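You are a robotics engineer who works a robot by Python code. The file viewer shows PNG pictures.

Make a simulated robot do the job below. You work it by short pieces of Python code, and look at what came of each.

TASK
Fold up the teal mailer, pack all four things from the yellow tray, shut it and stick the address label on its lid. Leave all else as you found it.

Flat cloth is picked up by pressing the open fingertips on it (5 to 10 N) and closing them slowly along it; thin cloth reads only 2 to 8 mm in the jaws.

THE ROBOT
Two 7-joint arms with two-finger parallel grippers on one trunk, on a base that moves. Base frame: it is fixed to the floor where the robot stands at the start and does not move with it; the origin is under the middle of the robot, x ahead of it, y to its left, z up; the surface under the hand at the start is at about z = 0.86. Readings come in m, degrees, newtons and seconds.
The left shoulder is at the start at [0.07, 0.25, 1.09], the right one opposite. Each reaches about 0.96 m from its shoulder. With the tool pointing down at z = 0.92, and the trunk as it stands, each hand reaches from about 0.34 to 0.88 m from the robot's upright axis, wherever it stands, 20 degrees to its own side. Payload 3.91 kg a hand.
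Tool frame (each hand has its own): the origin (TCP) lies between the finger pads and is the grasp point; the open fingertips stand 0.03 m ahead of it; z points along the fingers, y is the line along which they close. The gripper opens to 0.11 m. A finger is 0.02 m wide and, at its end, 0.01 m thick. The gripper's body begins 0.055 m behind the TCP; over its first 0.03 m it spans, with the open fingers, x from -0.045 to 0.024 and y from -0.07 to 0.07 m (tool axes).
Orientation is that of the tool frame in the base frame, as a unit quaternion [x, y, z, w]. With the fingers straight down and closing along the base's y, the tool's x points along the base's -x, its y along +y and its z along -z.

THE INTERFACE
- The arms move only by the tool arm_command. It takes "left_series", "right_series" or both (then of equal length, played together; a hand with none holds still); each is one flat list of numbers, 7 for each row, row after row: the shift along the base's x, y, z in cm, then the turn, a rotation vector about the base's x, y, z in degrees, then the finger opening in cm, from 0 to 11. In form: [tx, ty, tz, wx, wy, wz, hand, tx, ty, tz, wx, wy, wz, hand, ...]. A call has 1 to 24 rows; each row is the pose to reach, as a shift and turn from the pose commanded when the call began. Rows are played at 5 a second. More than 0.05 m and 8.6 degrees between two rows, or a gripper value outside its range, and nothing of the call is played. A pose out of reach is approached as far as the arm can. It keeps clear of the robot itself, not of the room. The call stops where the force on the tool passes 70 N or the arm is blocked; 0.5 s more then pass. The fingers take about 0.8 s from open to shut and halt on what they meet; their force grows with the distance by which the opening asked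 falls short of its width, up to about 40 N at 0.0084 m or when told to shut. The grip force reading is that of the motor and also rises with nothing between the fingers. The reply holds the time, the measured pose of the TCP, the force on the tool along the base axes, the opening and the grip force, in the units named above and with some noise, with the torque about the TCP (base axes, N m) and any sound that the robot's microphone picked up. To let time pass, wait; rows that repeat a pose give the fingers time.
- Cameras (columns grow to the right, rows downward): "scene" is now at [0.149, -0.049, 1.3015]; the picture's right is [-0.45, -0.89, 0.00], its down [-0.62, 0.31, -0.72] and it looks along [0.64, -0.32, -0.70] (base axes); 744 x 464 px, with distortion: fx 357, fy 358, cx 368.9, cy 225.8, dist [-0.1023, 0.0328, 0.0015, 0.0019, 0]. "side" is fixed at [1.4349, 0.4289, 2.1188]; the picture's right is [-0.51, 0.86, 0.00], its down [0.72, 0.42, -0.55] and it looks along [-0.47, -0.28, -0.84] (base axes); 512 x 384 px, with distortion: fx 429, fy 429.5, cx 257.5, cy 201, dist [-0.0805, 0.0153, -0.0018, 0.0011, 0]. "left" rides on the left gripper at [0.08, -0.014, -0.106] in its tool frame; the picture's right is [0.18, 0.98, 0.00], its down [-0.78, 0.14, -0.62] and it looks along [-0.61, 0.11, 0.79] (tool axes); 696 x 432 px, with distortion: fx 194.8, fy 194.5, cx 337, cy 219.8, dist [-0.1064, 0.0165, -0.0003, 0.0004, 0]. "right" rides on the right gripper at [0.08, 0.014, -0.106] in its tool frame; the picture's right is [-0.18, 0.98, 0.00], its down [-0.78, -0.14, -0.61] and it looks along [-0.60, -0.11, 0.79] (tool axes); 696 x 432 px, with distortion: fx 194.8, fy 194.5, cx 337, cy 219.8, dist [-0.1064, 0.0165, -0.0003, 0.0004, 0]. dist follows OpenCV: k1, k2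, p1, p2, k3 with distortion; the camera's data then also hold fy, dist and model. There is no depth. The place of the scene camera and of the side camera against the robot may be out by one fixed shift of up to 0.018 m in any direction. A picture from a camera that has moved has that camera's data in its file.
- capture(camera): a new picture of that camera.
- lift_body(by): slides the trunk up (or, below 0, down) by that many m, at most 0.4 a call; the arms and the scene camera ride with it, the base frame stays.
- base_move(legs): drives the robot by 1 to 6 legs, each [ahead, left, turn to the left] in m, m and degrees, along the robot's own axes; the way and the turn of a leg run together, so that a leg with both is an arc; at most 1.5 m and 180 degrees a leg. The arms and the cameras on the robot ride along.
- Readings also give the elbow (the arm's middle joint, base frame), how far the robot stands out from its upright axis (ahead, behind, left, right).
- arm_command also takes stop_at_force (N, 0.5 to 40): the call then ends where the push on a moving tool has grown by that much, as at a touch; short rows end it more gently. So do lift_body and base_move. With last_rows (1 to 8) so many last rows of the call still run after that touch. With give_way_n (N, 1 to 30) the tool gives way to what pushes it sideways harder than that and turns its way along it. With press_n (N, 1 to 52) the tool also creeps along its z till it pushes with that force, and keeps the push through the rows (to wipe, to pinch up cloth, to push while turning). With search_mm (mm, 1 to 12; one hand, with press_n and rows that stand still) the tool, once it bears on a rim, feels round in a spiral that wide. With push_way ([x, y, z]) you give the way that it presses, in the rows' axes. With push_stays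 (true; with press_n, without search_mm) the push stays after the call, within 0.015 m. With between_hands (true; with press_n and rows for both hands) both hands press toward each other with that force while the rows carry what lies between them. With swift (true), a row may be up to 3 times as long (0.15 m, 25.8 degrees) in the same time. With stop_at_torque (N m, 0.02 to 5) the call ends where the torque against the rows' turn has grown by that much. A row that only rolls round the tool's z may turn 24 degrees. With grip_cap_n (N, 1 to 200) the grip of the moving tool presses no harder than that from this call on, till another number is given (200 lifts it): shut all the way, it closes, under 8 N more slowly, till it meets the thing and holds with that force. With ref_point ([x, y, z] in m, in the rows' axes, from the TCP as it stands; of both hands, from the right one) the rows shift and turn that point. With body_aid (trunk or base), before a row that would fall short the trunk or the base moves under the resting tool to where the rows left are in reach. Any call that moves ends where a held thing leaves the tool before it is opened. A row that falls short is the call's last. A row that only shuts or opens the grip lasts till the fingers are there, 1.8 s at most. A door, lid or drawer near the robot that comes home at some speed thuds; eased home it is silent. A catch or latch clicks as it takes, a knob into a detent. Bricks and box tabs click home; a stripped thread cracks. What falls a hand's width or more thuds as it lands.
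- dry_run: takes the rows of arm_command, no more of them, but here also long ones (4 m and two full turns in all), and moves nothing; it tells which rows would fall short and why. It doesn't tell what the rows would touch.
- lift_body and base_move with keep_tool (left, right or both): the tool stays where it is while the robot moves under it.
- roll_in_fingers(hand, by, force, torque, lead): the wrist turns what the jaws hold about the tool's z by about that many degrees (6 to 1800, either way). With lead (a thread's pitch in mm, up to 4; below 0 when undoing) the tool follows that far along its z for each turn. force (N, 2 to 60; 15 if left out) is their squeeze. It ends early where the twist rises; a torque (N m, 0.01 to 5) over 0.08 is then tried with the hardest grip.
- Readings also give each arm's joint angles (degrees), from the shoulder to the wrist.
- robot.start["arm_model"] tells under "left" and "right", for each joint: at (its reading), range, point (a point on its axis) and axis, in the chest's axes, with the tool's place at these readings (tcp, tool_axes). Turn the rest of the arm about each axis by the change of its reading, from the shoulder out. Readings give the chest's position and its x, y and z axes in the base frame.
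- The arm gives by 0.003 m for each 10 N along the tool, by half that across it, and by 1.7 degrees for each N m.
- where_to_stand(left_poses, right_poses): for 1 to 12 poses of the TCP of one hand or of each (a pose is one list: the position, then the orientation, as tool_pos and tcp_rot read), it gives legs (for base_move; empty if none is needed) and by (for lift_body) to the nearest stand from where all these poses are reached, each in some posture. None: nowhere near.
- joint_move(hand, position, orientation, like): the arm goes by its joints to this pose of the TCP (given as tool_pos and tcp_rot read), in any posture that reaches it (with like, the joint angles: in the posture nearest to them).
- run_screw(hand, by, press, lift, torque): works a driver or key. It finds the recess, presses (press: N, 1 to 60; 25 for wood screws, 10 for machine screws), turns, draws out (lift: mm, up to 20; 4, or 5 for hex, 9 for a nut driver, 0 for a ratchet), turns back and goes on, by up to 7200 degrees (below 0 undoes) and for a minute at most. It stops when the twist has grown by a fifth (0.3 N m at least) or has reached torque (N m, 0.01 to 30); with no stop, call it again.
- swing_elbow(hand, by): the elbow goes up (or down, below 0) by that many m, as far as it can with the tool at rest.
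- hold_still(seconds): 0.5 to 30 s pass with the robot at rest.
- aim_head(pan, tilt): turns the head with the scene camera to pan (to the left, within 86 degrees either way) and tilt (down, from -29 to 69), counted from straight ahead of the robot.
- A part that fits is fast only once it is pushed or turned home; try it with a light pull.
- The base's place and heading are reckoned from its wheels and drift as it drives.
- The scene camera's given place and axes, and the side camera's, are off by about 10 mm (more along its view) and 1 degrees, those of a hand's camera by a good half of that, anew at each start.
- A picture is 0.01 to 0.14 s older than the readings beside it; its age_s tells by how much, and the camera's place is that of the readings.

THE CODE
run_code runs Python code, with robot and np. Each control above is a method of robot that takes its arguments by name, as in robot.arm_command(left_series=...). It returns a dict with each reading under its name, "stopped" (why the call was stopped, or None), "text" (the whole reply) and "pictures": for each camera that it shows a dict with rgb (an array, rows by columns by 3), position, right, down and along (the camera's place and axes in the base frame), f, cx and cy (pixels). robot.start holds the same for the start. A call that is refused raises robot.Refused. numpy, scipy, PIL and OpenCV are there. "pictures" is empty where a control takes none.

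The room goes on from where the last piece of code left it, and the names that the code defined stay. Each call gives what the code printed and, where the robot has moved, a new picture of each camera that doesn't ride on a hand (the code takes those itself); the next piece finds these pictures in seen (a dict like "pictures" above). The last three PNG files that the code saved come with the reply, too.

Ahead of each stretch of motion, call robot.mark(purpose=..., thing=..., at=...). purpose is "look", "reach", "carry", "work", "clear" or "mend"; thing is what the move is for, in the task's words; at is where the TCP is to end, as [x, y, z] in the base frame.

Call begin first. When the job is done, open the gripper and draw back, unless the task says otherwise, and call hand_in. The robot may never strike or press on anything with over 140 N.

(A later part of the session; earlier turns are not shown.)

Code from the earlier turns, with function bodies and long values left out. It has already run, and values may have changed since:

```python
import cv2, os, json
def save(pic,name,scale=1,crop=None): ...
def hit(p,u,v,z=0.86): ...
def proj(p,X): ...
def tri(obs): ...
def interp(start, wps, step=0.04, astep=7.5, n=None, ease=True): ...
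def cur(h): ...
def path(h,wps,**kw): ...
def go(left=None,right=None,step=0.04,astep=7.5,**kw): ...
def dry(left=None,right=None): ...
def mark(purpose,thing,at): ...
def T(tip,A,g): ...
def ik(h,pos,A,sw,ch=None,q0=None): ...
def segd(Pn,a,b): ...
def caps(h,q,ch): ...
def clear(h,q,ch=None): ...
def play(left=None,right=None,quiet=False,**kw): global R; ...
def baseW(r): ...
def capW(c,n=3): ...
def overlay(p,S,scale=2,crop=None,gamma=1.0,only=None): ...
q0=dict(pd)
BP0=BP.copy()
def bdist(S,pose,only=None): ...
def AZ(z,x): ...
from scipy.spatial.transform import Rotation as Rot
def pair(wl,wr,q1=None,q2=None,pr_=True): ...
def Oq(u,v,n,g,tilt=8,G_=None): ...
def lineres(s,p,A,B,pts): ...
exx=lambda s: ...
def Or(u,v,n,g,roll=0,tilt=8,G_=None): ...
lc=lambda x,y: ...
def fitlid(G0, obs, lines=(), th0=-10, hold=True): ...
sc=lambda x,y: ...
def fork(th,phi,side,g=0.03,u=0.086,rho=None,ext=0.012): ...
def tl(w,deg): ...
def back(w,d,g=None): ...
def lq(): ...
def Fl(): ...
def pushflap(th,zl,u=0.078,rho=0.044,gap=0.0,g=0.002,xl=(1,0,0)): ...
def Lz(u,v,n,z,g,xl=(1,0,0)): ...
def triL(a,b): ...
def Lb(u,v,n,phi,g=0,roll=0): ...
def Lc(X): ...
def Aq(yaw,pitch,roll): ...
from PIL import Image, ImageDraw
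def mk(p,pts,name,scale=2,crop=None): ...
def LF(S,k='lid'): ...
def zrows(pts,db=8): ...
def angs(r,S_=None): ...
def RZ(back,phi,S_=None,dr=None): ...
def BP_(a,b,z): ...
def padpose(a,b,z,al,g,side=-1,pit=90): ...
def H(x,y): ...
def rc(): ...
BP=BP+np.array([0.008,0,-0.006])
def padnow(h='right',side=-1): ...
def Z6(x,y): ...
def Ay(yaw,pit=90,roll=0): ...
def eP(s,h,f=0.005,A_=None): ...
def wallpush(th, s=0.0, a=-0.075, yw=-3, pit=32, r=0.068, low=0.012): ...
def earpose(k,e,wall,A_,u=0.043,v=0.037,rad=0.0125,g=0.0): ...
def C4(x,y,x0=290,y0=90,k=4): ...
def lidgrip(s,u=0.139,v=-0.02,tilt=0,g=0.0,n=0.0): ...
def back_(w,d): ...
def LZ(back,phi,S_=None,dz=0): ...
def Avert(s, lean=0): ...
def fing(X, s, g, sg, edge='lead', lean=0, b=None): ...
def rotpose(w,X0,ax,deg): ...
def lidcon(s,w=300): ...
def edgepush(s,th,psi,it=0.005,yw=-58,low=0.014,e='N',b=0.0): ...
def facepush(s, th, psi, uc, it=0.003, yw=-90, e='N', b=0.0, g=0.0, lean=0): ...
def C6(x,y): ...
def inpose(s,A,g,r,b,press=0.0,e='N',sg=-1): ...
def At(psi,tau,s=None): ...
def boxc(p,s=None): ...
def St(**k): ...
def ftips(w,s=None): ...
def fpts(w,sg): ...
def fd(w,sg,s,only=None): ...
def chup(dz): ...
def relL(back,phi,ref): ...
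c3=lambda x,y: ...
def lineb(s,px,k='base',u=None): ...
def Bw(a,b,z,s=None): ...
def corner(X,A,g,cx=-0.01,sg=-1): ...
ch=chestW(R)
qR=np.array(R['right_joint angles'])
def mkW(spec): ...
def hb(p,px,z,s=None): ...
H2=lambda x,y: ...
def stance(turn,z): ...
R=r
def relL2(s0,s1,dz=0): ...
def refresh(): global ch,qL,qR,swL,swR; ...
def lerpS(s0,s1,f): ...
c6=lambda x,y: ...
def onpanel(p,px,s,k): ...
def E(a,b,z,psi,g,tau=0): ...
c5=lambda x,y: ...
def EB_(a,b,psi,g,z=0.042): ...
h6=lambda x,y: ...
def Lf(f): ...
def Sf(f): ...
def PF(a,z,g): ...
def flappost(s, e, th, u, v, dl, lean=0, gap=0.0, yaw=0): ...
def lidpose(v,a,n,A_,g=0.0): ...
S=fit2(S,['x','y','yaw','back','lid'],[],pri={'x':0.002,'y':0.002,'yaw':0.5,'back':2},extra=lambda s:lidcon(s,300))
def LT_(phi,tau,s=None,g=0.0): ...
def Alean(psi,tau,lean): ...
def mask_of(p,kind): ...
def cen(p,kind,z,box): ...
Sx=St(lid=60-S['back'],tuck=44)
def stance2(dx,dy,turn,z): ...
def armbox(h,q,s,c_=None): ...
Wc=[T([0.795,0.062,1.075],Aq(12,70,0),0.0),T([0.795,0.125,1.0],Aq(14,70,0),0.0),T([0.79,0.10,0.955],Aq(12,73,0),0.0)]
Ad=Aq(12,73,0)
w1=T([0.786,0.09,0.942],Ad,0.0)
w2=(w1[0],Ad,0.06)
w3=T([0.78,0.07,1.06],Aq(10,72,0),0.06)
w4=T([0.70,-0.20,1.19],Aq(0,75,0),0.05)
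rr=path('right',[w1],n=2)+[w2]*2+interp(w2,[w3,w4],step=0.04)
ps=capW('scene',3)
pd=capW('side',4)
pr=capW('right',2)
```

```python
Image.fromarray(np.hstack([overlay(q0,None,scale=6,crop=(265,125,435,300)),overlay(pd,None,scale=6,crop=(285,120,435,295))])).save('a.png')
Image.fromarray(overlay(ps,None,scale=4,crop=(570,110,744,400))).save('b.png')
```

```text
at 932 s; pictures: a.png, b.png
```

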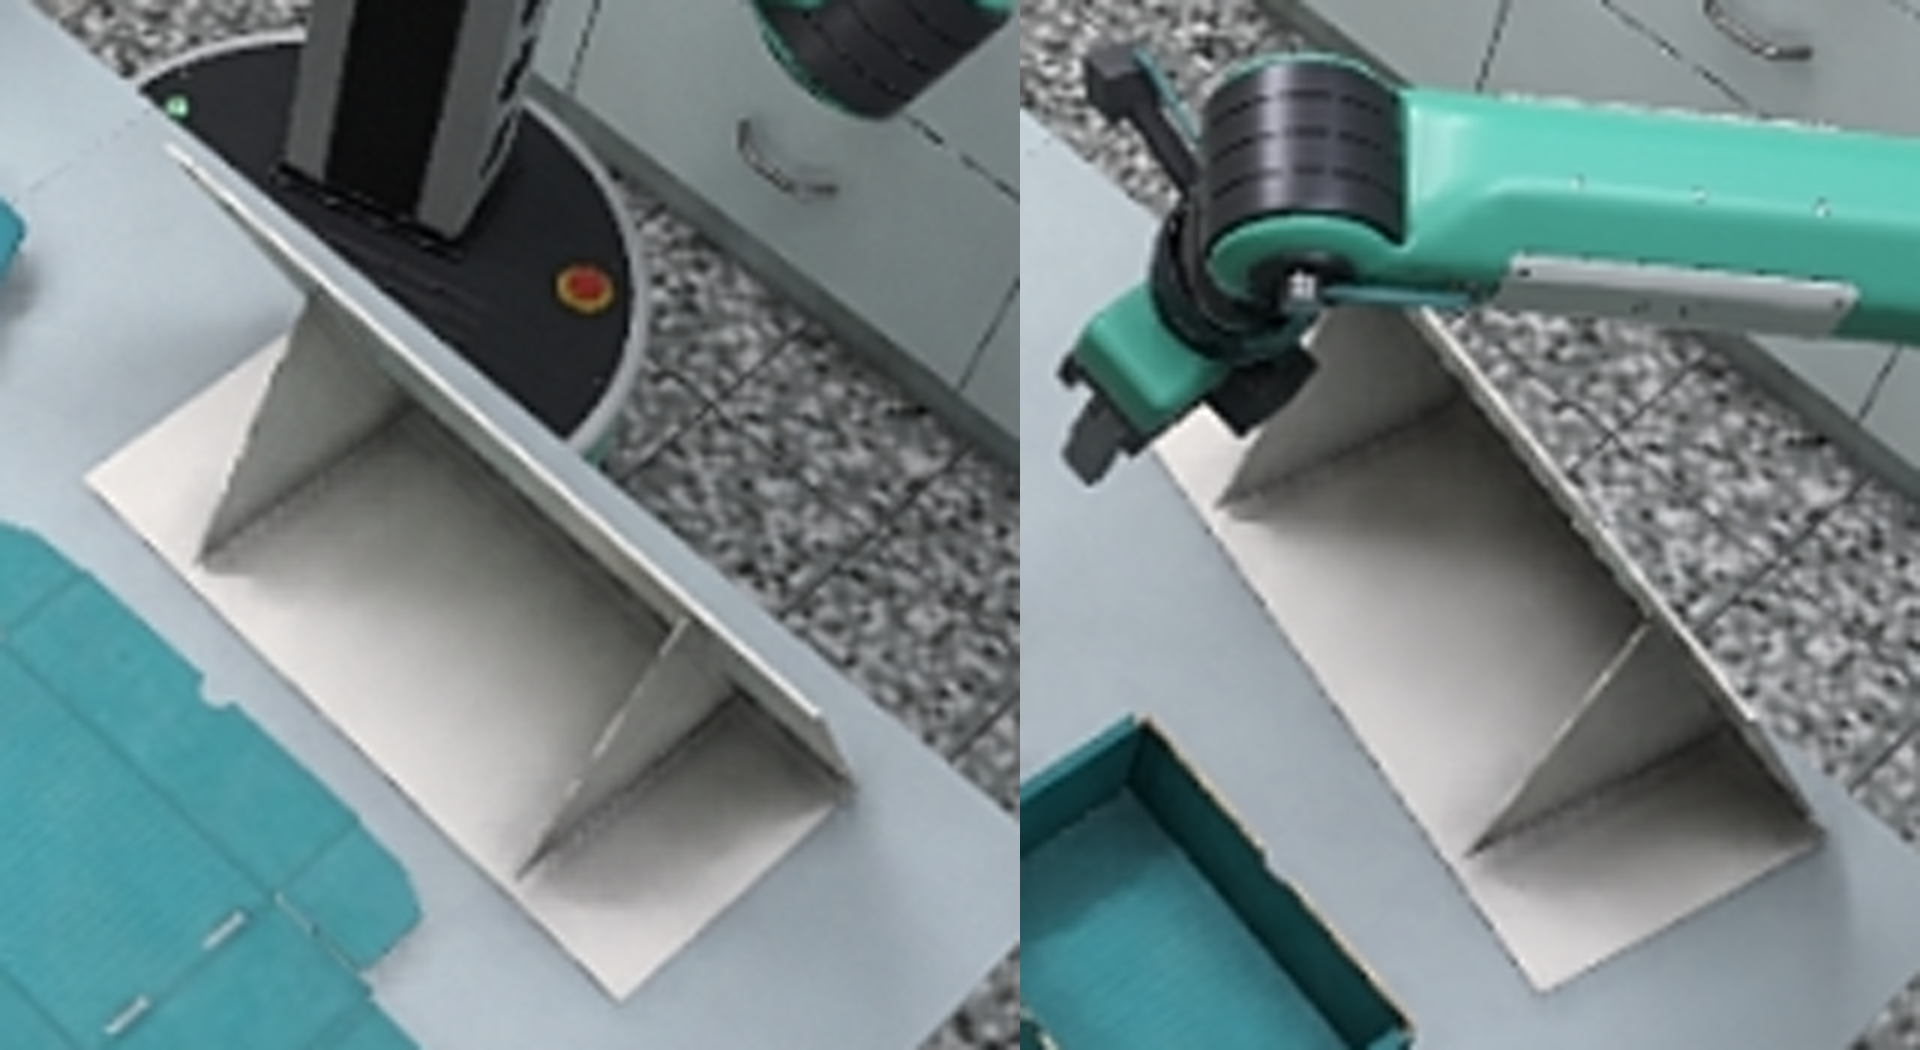

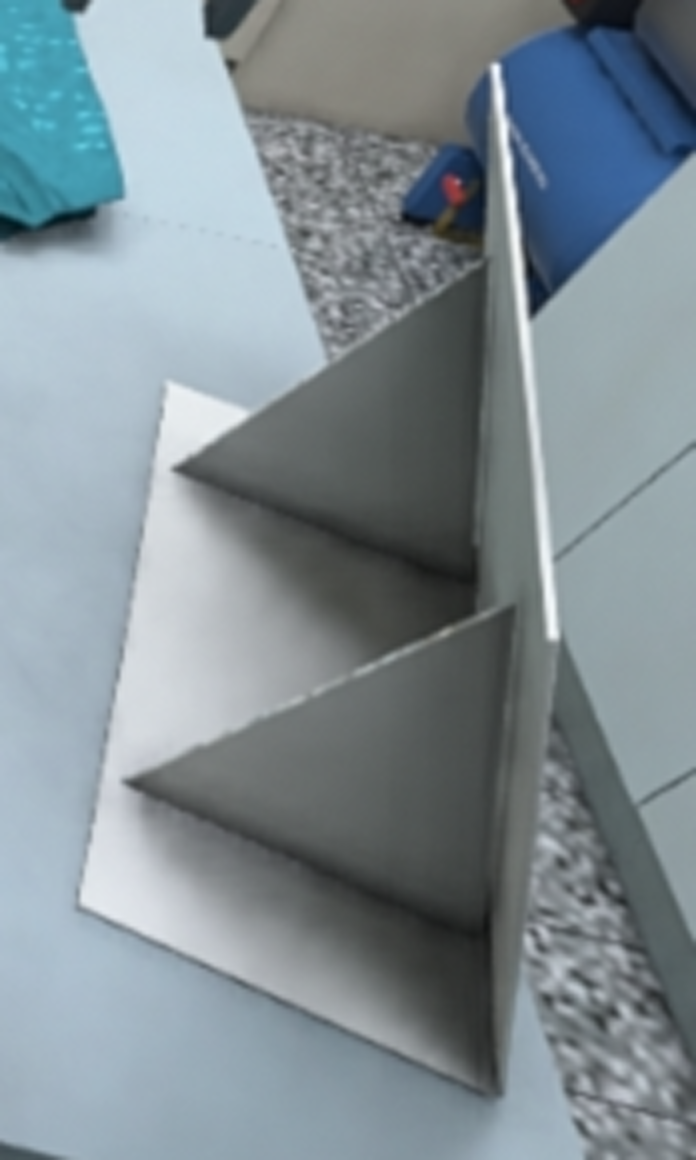

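```python
import inspect
ps=capW('scene',3); pd=capW('side',3)
save(ps,'s.png',2); save(pd,'d.png',3)
print(np.array(BP0).shape, np.array(BP).shape)
```

```text
(356, 3) (356, 3)
at 932 s; pictures: s.png, d.png
```

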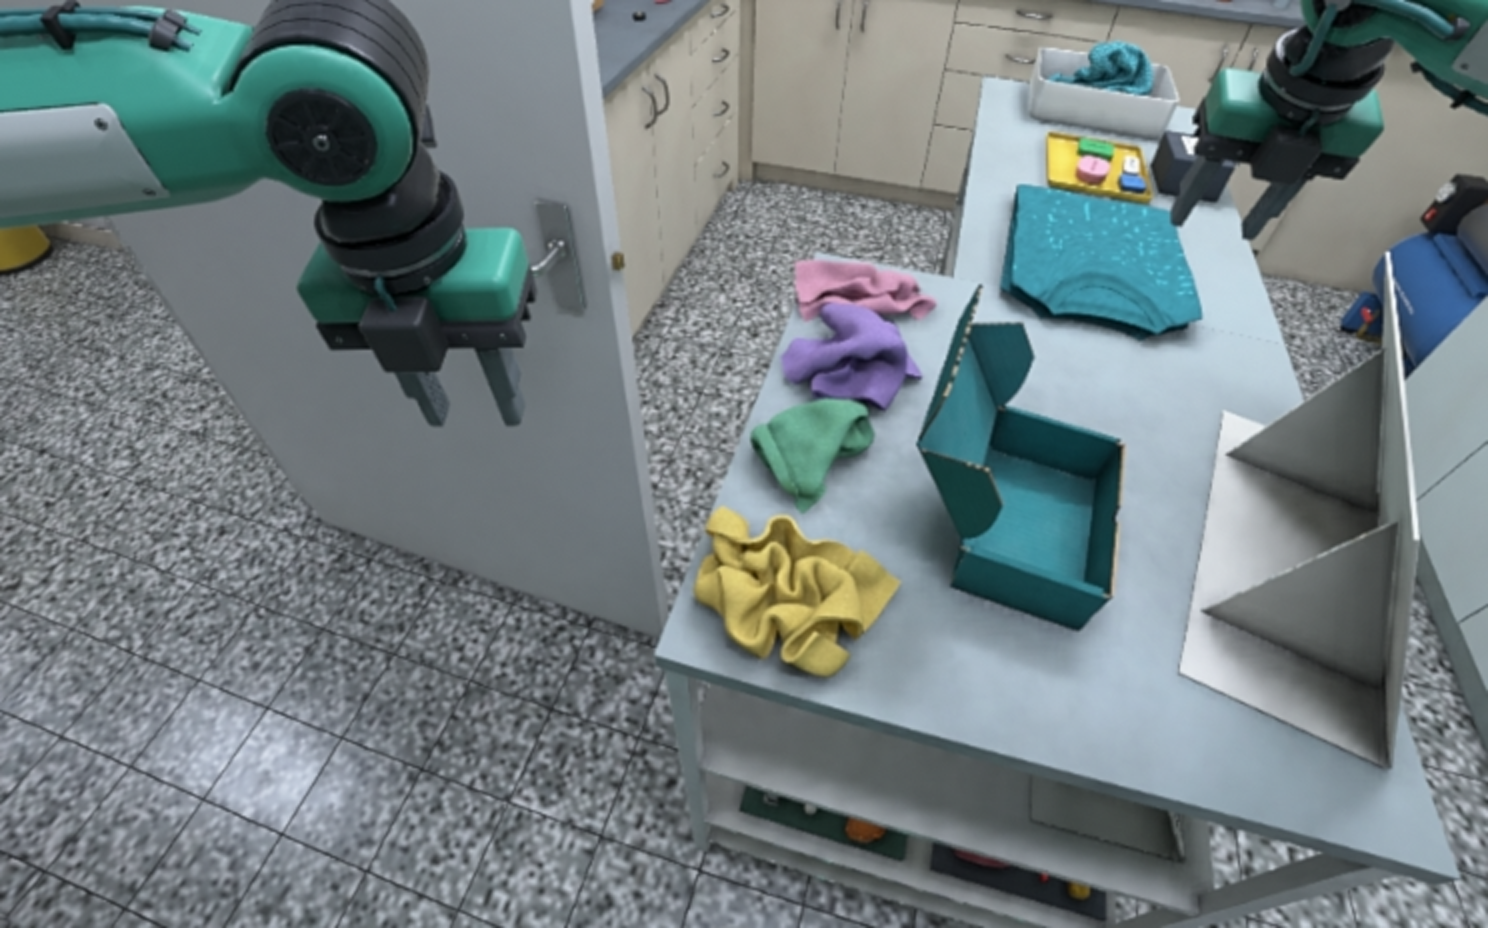

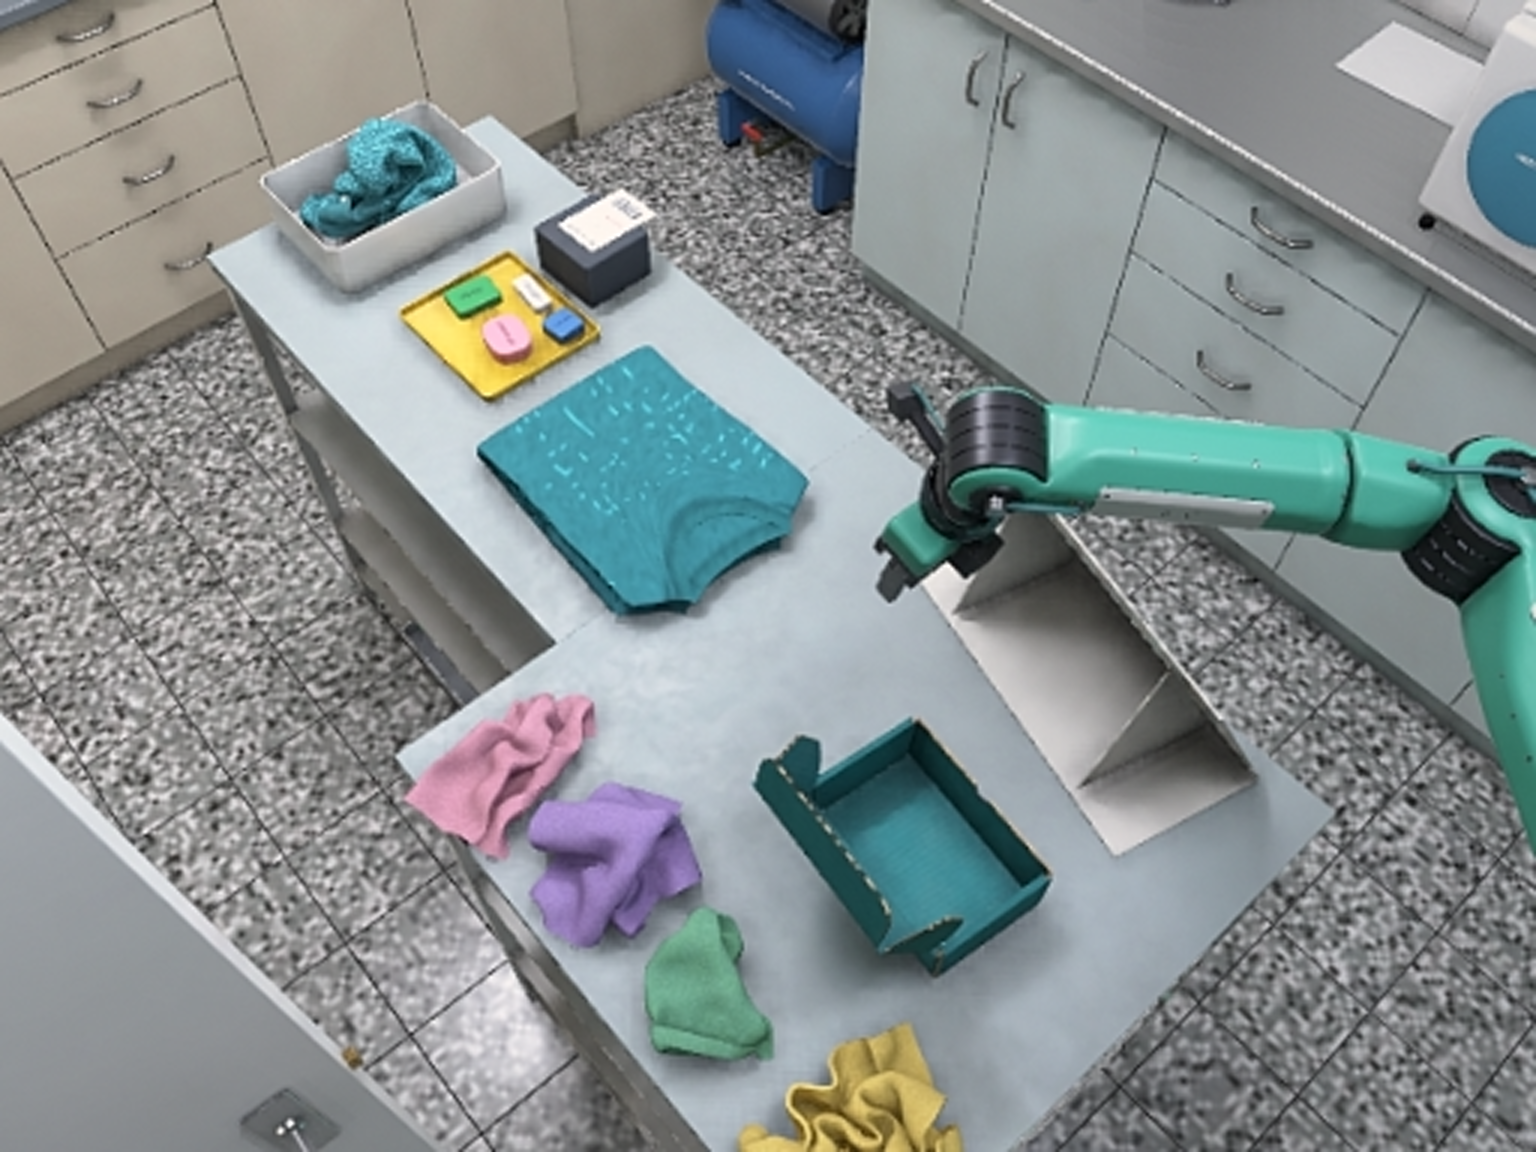

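```python
np.set_printoptions(precision=4,suppress=True)
Q=lambda x,y:(265+(x+.5)/6-.5,125+(y+.5)/6-.5)
D=lambda x,y:(285+(x-1020+.5)/6-.5,120+(y+.5)/6-.5)
Sc=lambda x,y:(570+(x+.5)/4-.5,110+(y+.5)/4-.5)
print('q0 foot', [hit(q0,*Q(*p),0.863) for p in [(85,483),(620,1001),(850,790)]])
print('q0 ribs', [hit(q0,*Q(*p),0.863) for p in [(197,566),(518,878)]])
print('pd foot', [hit(pd,*D(*p),0.863) for p in [(1541,992),(1823,840)]])
print('pd ribs', [hit(pd,*D(*p),0.863) for p in [(1219,508),(1466,857)]])
print('ps foot', [hit(ps,*Sc(*p),0.863) for p in [(167,382),(79,908),(499,1097)]])
print('near top tri', tri([(pd,*D(1755,715)),(ps,*Sc(552,637))]))
for z in (1.10,1.115,1.127,1.14):
    print(z,'ps top',hit(ps,*Sc(495,65),z),hit(ps,*Sc(552,637),z),'q0 top',hit(q0,*Q(168,147),z),hit(q0,*Q(818,713),z),'pd',hit(pd,*D(1755,715),z))
print(R['text'])
save(q0,'q0.png',3)
```

```text
q0 foot [array([ 0.8554, -0.2531,  0.863 ]), array([ 0.4387, -0.2435,  0.863 ]), array([ 0.4342, -0.4298,  0.863 ])]
q0 ribs [array([ 0.7721, -0.2626,  0.863 ]), array([ 0.5207, -0.2556,  0.863 ])]
pd foot [array([ 0.4456, -0.2681,  0.863 ]), array([ 0.3999, -0.4501,  0.863 ])]
pd ribs [array([ 0.7678, -0.3576,  0.863 ]), array([ 0.5235, -0.2971,  0.863 ])]
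ps foot [array([ 0.8523, -0.3932,  0.863 ]), array([ 0.4487, -0.299 ,  0.863 ]), array([ 0.4067, -0.4863,  0.863 ])]
near top tri (array([ 0.4323, -0.3153,  1.1363]), [0.009248110543507843, 0.009248110543507953])
1.1 ps top [ 0.8924 -0.4604  1.1   ] [ 0.4697 -0.3626  1.1   ] q0 top [ 0.8723 -0.314   1.1   ] [ 0.4419 -0.3046  1.1   ] pd [ 0.4396 -0.3286  1.1   ]
1.115 ps top [ 0.8624 -0.4423  1.115 ] [ 0.4549 -0.348   1.115 ] q0 top [ 0.8638 -0.3043  1.115 ] [ 0.4398 -0.2951  1.115 ] pd [ 0.4375 -0.3187  1.115 ]
1.127 ps top [ 0.8383 -0.4278  1.127 ] [ 0.4431 -0.3363  1.127 ] q0 top [ 0.857  -0.2967  1.127 ] [ 0.438  -0.2875  1.127 ] pd [ 0.4359 -0.3109  1.127 ]
1.14 ps top [ 0.8123 -0.412   1.14  ] [ 0.4303 -0.3237  1.14  ] q0 top [ 0.8497 -0.2883  1.14  ] [ 0.4362 -0.2793  1.14  ] pd [ 0.434  -0.3024  1.14  ]
t: 932.2
left_tool_pos: [1.3934, 0.4272, 1.2026]
left_tcp_rot: [-0.701, 0.711, -0.03, -0.032]
left_force: [-1.2, -0.1, 0.3]
left_wrist_torque: [0.01, 0.0, 0.0]
left_width: 0.0402
left_gripper_force: 0.0
left_joint angles: [102.2, 46.6, -92.9, 125.1, 95.2, -88.8, -101.7]
left_elbow: [1.7548, 0.541, 1.3875]
right_tool_pos: [0.7998, 0.2203, 1.2193]
right_tcp_rot: [-0.584, 0.801, -0.078, -0.106]
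right_force: [0.2, -0.7, -0.2]
right_wrist_torque: [0.03, 0.03, 0.02]
right_width: 0.0504
right_gripper_force: 0.1
right_joint angles: [100.2, 56.6, -93.8, 86.2, -95.8, 84.5, 46.5]
right_elbow: [0.6564, 0.6059, 1.37]
right joints allow a turn about the tool's z of: [120.0, -210.0]
trunk travel left (down, up): [-0.765, 0.175]
robot x, y, heading: [1.2353, 0.9023, -91.0]
stands out: [0.751, 0.29, 0.596, 0.646]
chest position: [1.2335, 0.8946, 1.3288]
chest axes: [[-0.0163, -0.9999, -0.0038], [0.9999, -0.0163, 0.0006], [-0.0007, -0.0038, 1.0]]
head pan, tilt: [0.0, 50.0]
at 932 s; pictures: q0.png
```

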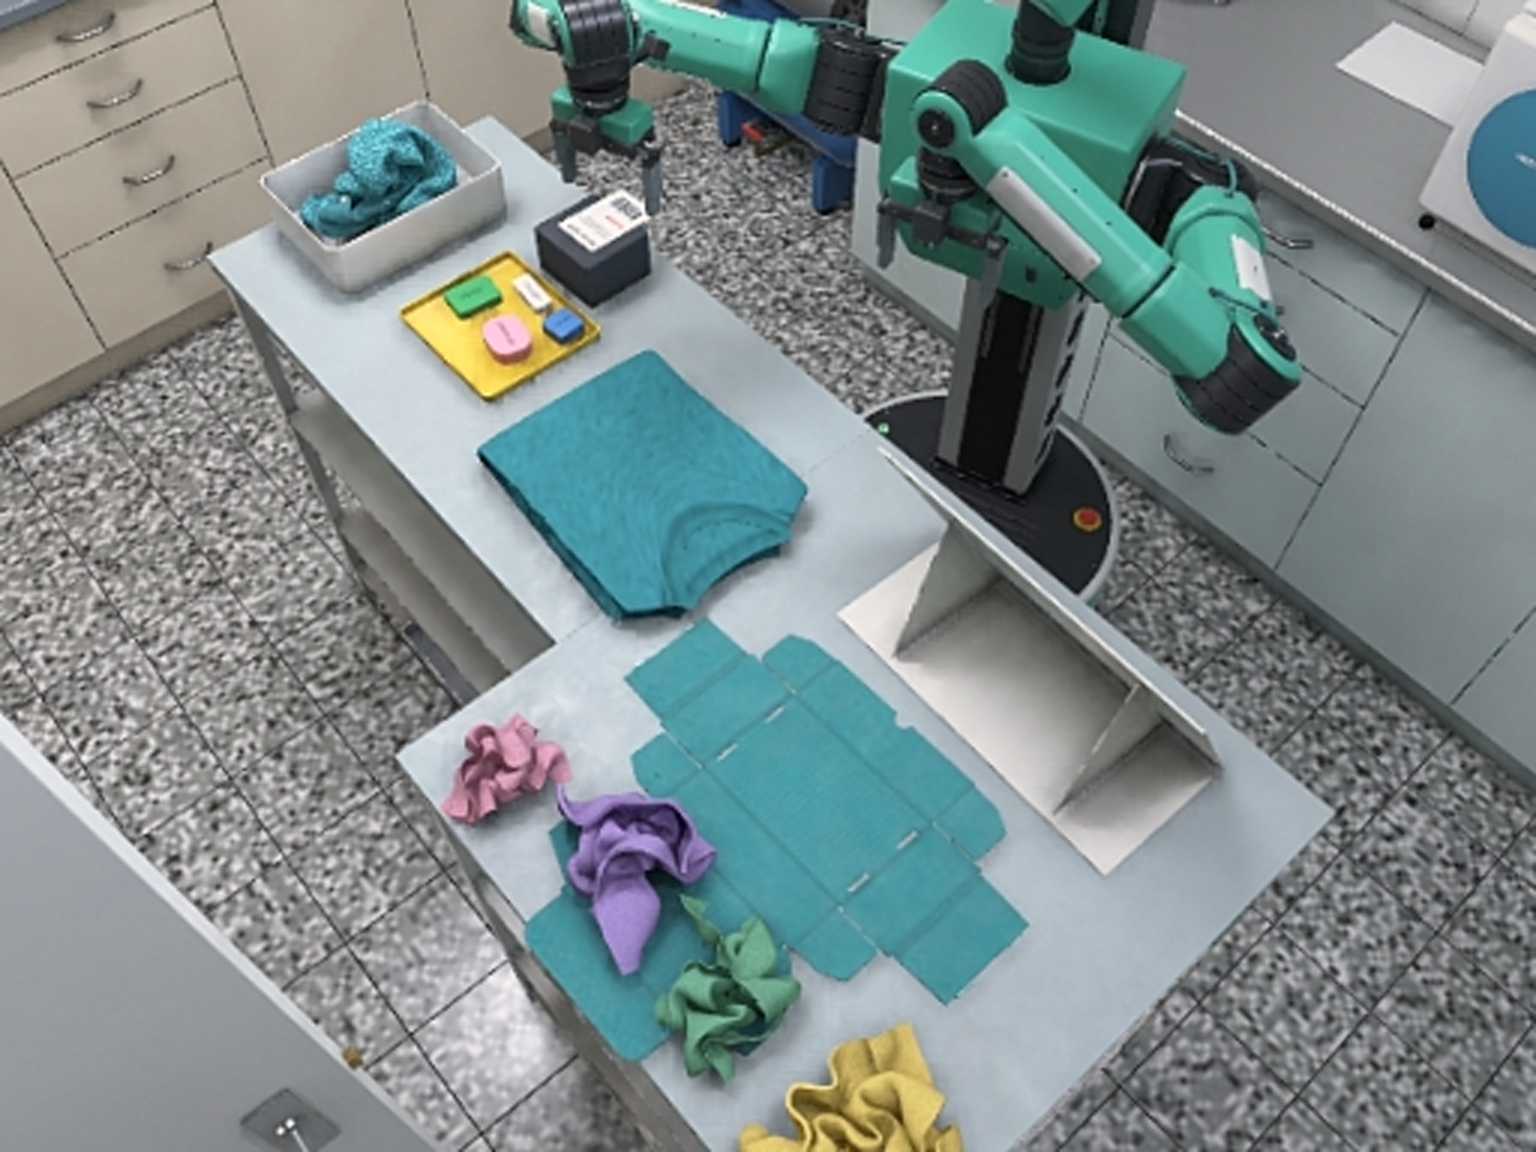

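```python
eb=np.radians(-13.1); ex=np.array([np.cos(eb),np.sin(eb),0]); en=np.array([-np.sin(eb),np.cos(eb),0])
lean=np.radians(29); zb=-np.array([0,0,1.])*np.cos(lean)-en*np.sin(lean)
Ab=AZ(zb,ex); Eb=np.array([0.648,-0.3875,1.122])
print(Ab)
pre=T(Eb-0.045*zb,Ab,0.05); gr=T(Eb+0.045*zb,Ab,0.05)
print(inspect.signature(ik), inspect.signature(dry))
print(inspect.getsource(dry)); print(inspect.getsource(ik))
rows=path('right',[pre,gr])
dry(right=rows)
```

```text
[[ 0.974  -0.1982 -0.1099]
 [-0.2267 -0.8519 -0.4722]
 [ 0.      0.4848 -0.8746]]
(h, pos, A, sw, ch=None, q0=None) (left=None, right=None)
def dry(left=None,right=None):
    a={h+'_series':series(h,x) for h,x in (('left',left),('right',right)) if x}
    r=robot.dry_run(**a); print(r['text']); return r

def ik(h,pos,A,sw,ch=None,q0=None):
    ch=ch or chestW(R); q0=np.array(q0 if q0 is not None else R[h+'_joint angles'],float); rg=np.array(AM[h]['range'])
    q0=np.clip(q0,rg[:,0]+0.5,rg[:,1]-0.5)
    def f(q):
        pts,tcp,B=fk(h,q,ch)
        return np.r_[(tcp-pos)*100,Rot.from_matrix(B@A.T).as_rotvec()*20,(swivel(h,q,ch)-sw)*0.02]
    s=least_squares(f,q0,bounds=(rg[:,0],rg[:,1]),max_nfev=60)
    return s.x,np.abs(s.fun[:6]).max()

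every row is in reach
at 932 s; pictures: scene, side
```

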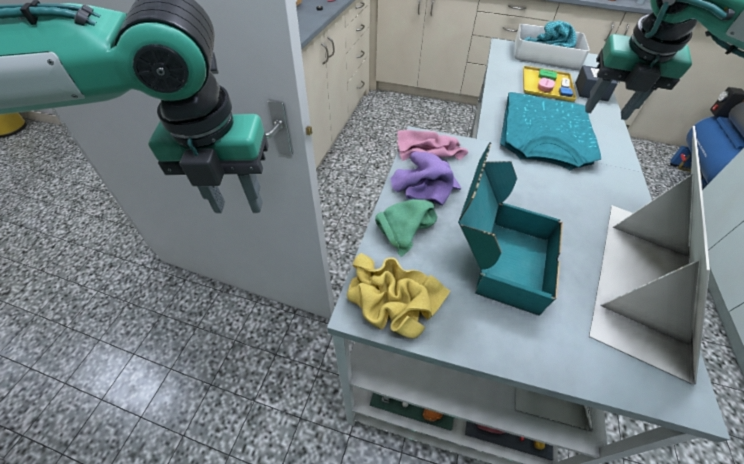

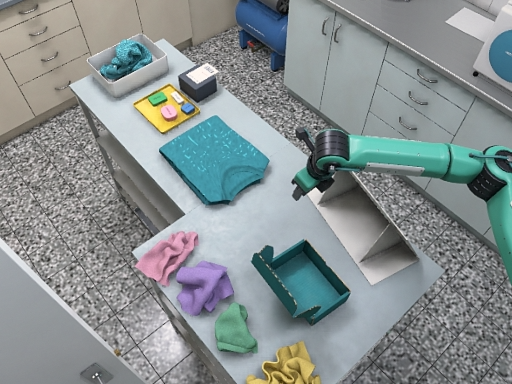

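```python
for w in (pre,gr):
    q,e=ik('right',w[0],w[1],0); print(q.round(0),round(e,3),clear('right',q))
mark('mend','instruction board',gr[0])
go(right=[pre])
pr=capW('right',3); ps=capW('scene',3)
im=pr['rgb'].copy(); im=cv2.resize(im,None,fx=2,fy=2,interpolation=cv2.INTER_CUBIC)
P=np.array([Eb+ex*t for t in np.linspace(-0.2,0.05,11)])
for u,v in proj(pr,P): cv2.circle(im,(int(u*2+.5),int(v*2+.5)),3,(255,0,0),-1)
Image.fromarray(im).save('h.png'); save(ps,'s.png',3,(500,0,744,400))
```

```text
[  93.   58.  -92.   77. -109.  113.   45.] 0.0 (array([0.185, 0.159, 0.135, 0.11 , 0.149]), np.float64(0.63))
[  81.   62.  -85.   78. -114.  107.   43.] 0.0 (array([0.173, 0.093, 0.045, 0.02 , 0.059]), np.float64(0.673))
t 934.6 stopped: None
  right tcp [ 0.657  -0.3506  1.1871] tip [ 0.6535 -0.3649  1.161 ] z [-0.12 -0.48 -0.87] F [-0.   0.4 -0.4] T [-0.03 -0.01  0.  ] w 0.0504 gf 0.1 
     elbow [ 0.36 -0.46  1.37] [102.1, 57.6, -104.9, 77.9, -102.4, 109.0, 46.8]
  >> right joints allow a turn about the tool's z of: [120.0, -220.0]
at 935 s; pictures: scene, side, h.png, s.png
```

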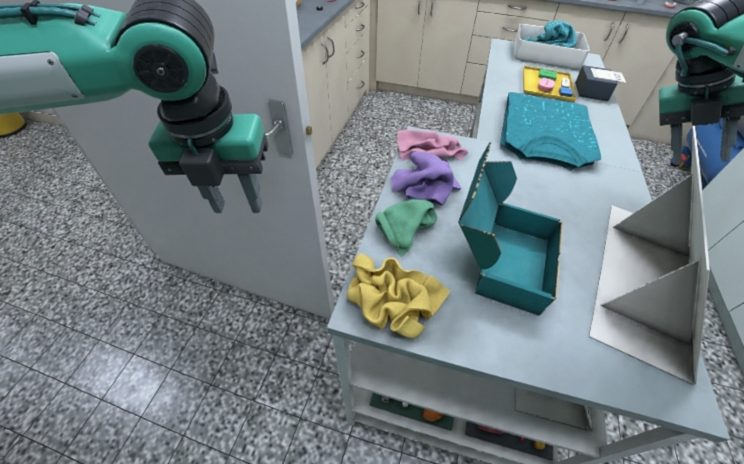

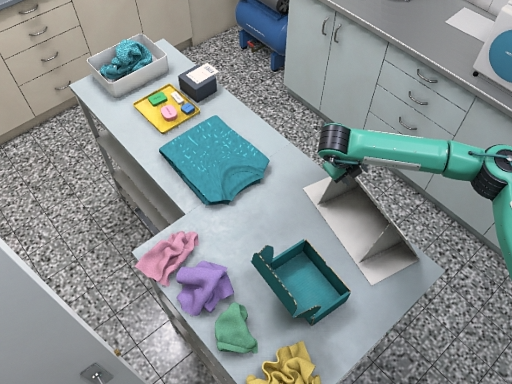

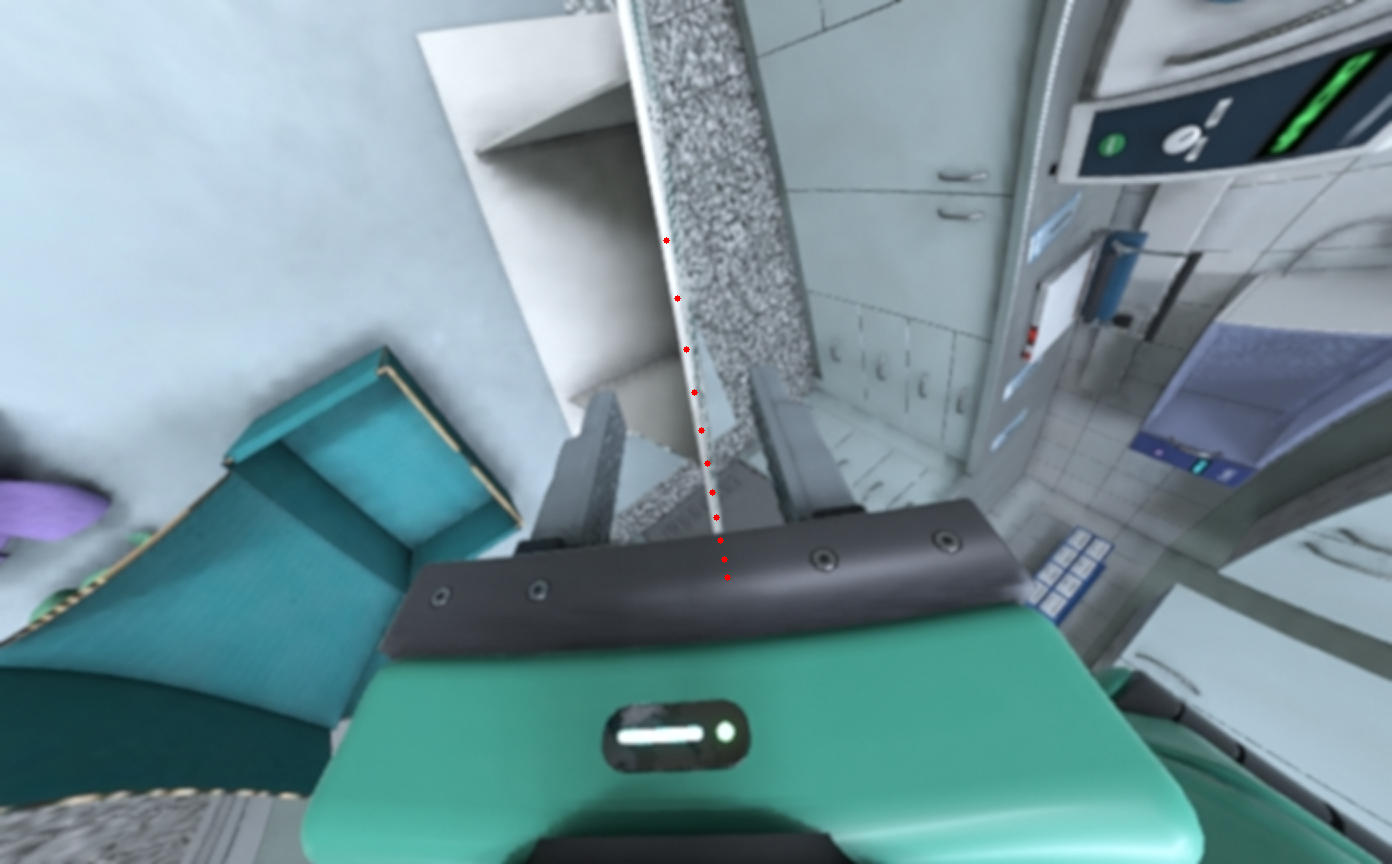

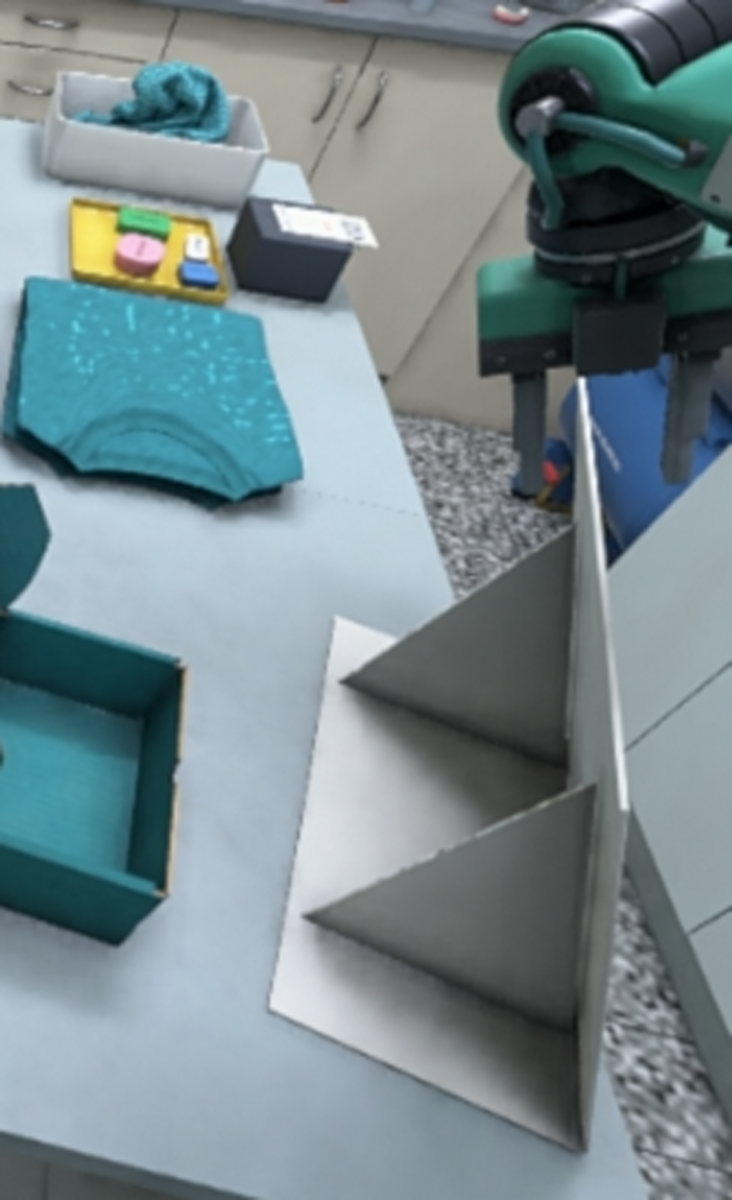

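```python
gr=T(Eb+0.042*zb,Ab,0.022)
rows=interp(cur('right'),[T(Eb+0.0*zb,Ab,0.045),gr],n=5)+[(gr[0],gr[1],0.0)]
play(right=rows,grip_cap_n=30)
r=robot.hold_still(seconds=0.5) if False else None
pr=capW('right',3); save(pr,'h.png',2)
```

```text
t 936.9 stopped: None
  right tcp [ 0.6448 -0.3935  1.1122] tip [ 0.6415 -0.408   1.0861] z [-0.11 -0.48 -0.87] F [-0.  -0.3  0.3] T [-0.34  0.16 -0.07] w 0.0027 gf 40.3 
     elbow [ 0.35 -0.49  1.34] [95.9, 62.1, -106.3, 79.4, -105.8, 101.1, 46.7]
  >> right joints allow a turn about the tool's z of: [120.0, -220.0]
at 937 s; pictures: scene, side, h.png
```

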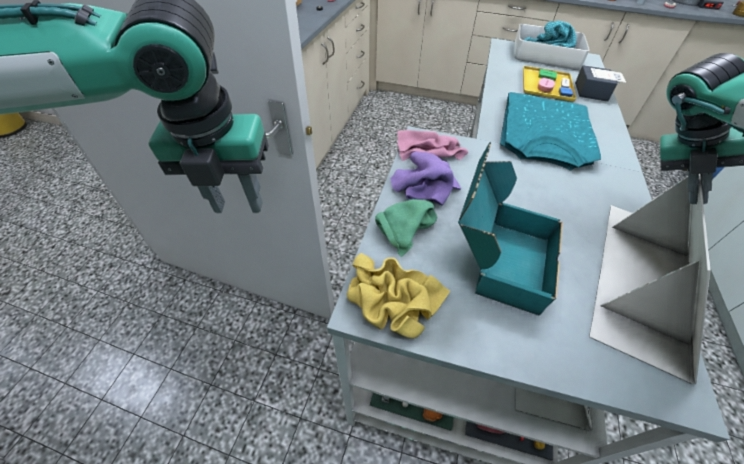

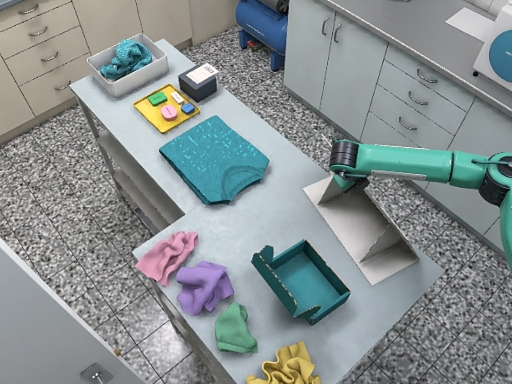

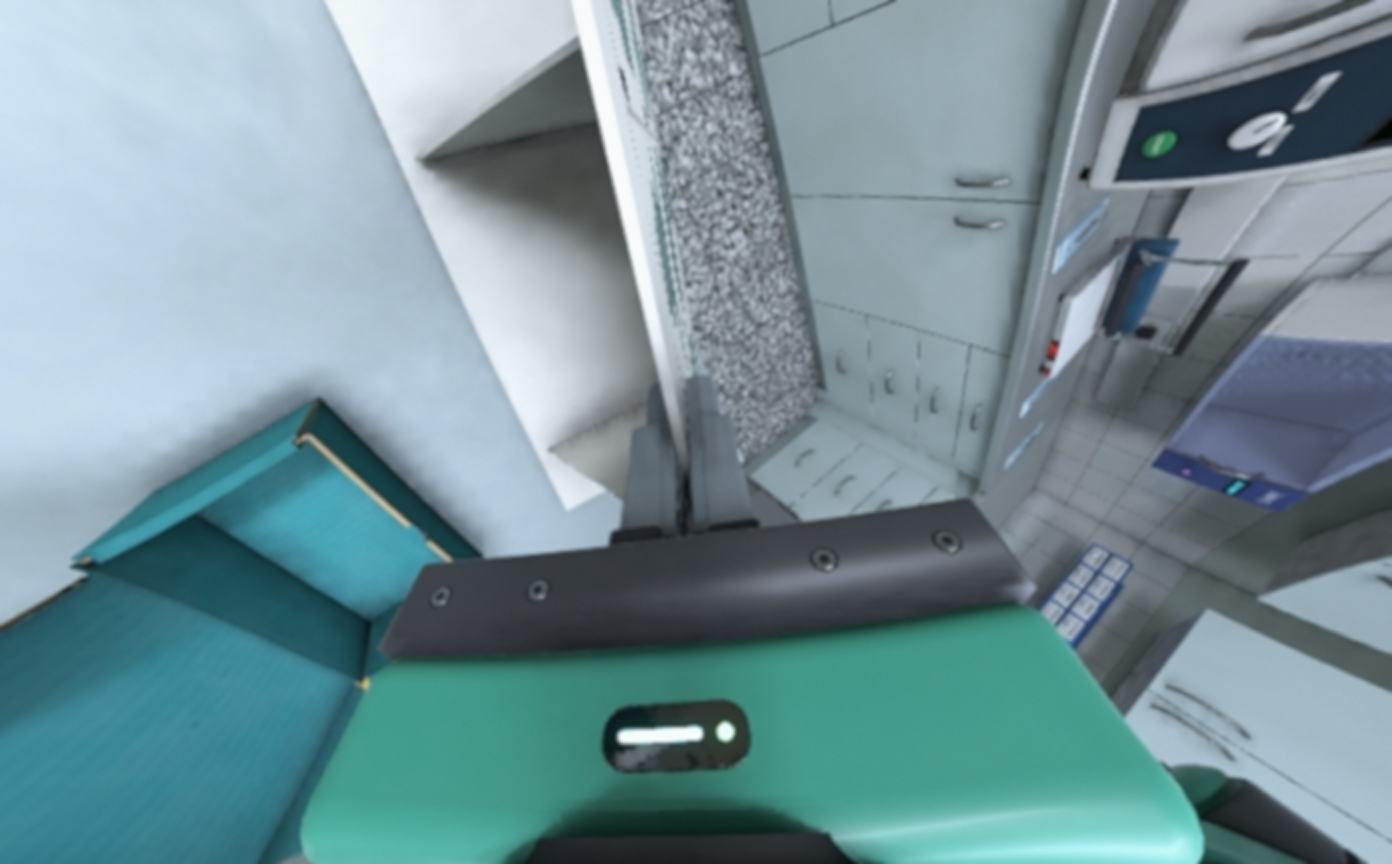

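```python
p0,A0,_=cur('right')
c0=np.array([0.4487,-0.299,0.86]); c1=np.array([0.4418,-0.2744,0.86]); Rz_=Rot.from_euler('z',12.4,degrees=True).as_matrix()
p1=c1+Rz_@(p0-c0); A1=Rz_@A0; up=np.array([0,0,1.])
print(p0,p1)
mark('mend','instruction board',p1)
rows=interp((p0,A0,0),[(p0+0.007*up,A0,0)],n=2)
rows+=interp((p0+0.007*up,A0,0),[(p1+0.007*up,A1,0)],n=7)
rows+=interp((p1+0.007*up,A1,0),[(p1,A1,0)],n=2)
play(right=rows)
pd=capW('side',3)
a=cv2.resize(q0['rgb'][125:305,265:445],None,fx=4,fy=4,interpolation=cv2.INTER_CUBIC); b=cv2.resize(pd['rgb'][125:305,265:445],None,fx=4,fy=4,interpolation=cv2.INTER_CUBIC)
Image.fromarray(np.hstack([a,b])).save('d.png')
```

```text
[ 0.6448 -0.3935  1.1122] [ 0.6536 -0.3246  1.1122]
t 939.6 stopped: None
  right tcp [ 0.6551 -0.3223  1.1133] tip [ 0.6551 -0.337   1.0871] z [-0.   -0.49 -0.87] F [0.4 0.5 0.6] T [-0.09 -0.04  0.04] w 0.0027 gf 40.6 
     elbow [ 0.37 -0.46  1.35] [95.5, 57.5, -105.8, 83.5, -107.3, 99.1, 43.4]
  >> right joints allow a turn about the tool's z of: [130.0, -210.0]
at 940 s; pictures: scene, side, d.png
```

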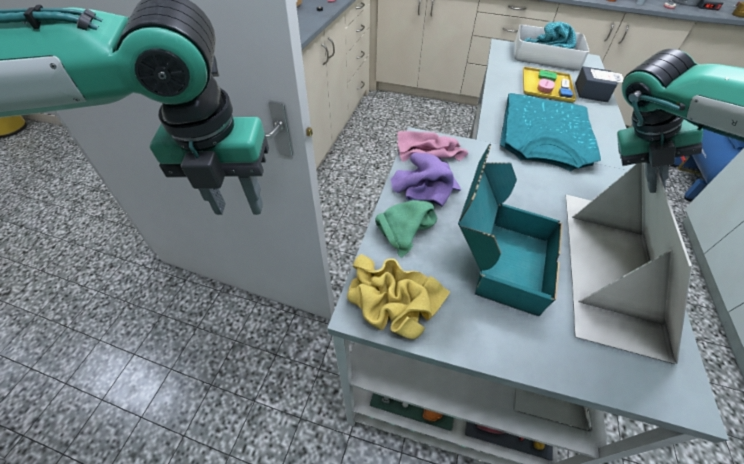

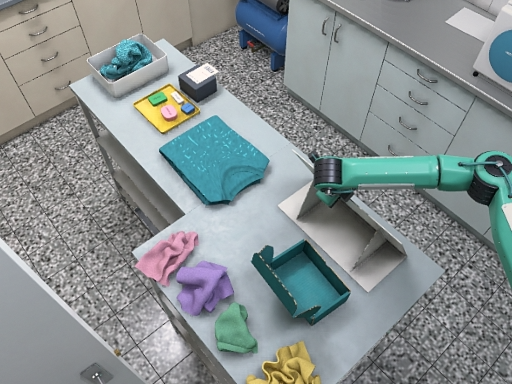

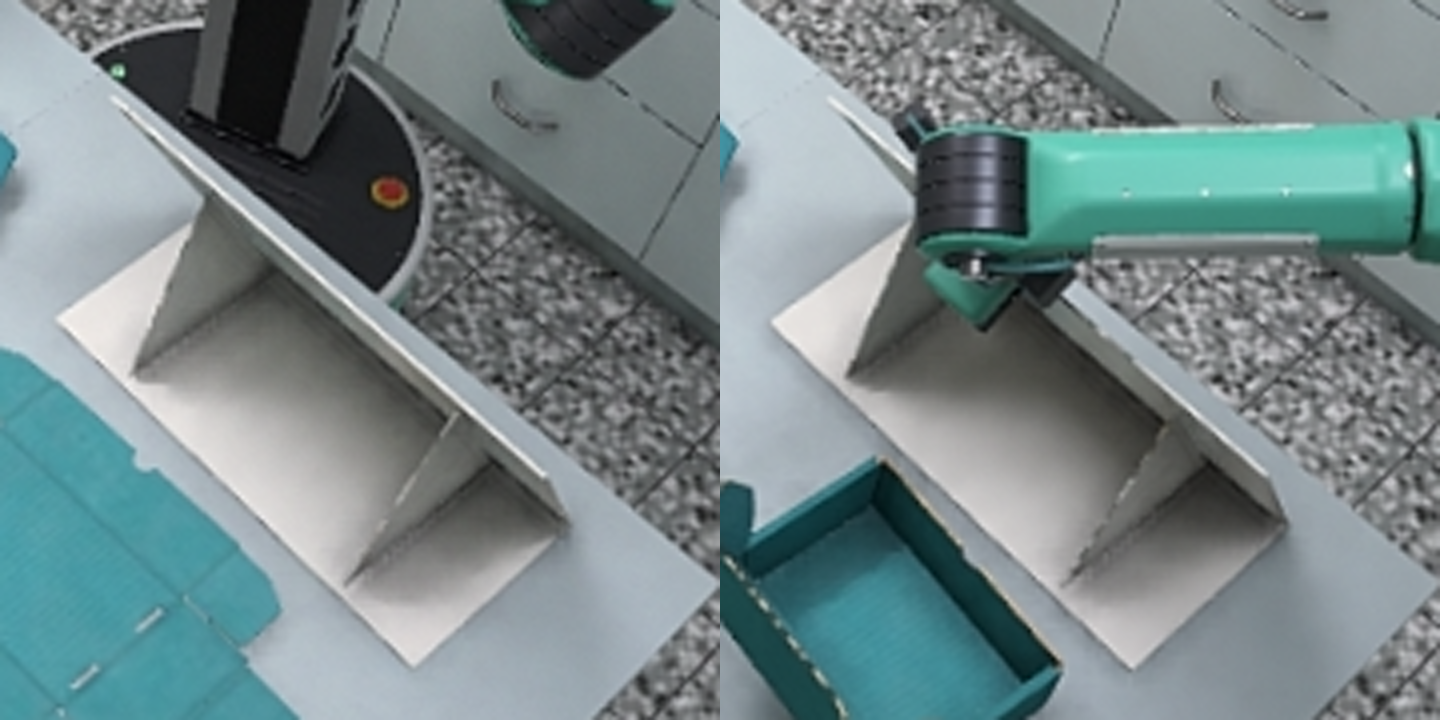

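```python
BP=np.array(BP0).copy()
def rob2W(x,y,z,b=None):
    b=baseW(R) if b is None else b; c,s=np.cos(np.radians(b[2])),np.sin(np.radians(b[2]))
    return np.array([b[0]+c*x-s*y,b[1]+s*x+c*y,z])
p,A,_=cur('right'); b=baseW(R); print(b)
park=(rob2W(0.50,-0.29,1.26),Aq(b[2],90,0),0.05)
w1=(p-0.075*A[:,2],A,0.045)
rows=[(p,A,0.03)]+interp((p,A,0.03),[w1],n=3)+interp(w1,[park],n=8)
for w in rows[::2]+[rows[-1]]:
    q,e=ik('right',w[0],w[1],0); print(w[0],q.round(0),round(e,3),clear('right',q))
# left pick from the next stand
print(S)
```

```text
[-0.0919  0.0023 17.    ]
[ 0.6551 -0.3223  1.1133] [  83.   58.  -87.   82. -116.  106.   40.] 0.0 (array([0.162, 0.092, 0.045, 0.02 , 0.06 ]), np.float64(0.6))
[ 0.6551 -0.298   1.157 ] [  89.   56.  -89.   83. -112.  109.   41.] 0.0 (array([0.169, 0.13 , 0.095, 0.07 , 0.11 ]), np.float64(0.575))
[ 0.642  -0.2746  1.1846] [  93.   55.  -91.   86. -108.  111.   43.] 0.0 (array([0.181, 0.154, 0.131, 0.105, 0.146]), np.float64(0.56))
[ 0.5894 -0.2297  1.2078] [ 98.  58. -92.  97. -97. 109.  48.] 0.0 (array([0.204, 0.18 , 0.171, 0.14 , 0.189]), np.float64(0.552))
[ 0.5368 -0.1849  1.231 ] [103.  60. -93. 106. -87. 104.  52.] 0.0 (array([0.221, 0.202, 0.21 , 0.17 , 0.232]), np.float64(0.549))
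[ 0.4842 -0.14    1.2542] [107.  60. -93. 114. -79.  99.  56.] 0.0 (array([0.233, 0.222, 0.246, 0.201, 0.274]), np.float64(0.539))
[ 0.471  -0.1288  1.26  ] [108.  60. -93. 116. -77.  97.  57.] 0.0 (array([0.236, 0.226, 0.255, 0.209, 0.285]), np.float64(0.535))
{'x': 0.5851184524367298, 'y': -0.1437938584255472, 'yaw': -5.281212346651599, 'z': 0.8612, 'roll': 0, 'pitch': 0, 'front': 85.80896737898227, 'back': 85.03829318599703, 'lid': -24.503871269006503, 'tuck': 0, 'dustN': 87, 'dustF': 87, 'eFN': 90, 'eFF': 90, 'eBN': 90, 'eBF': 90, 'sideN': 90, 'sideF': 90, 'innN': 180, 'innF': 180}
at 940 s; pictures: none, as the robot has not moved
```

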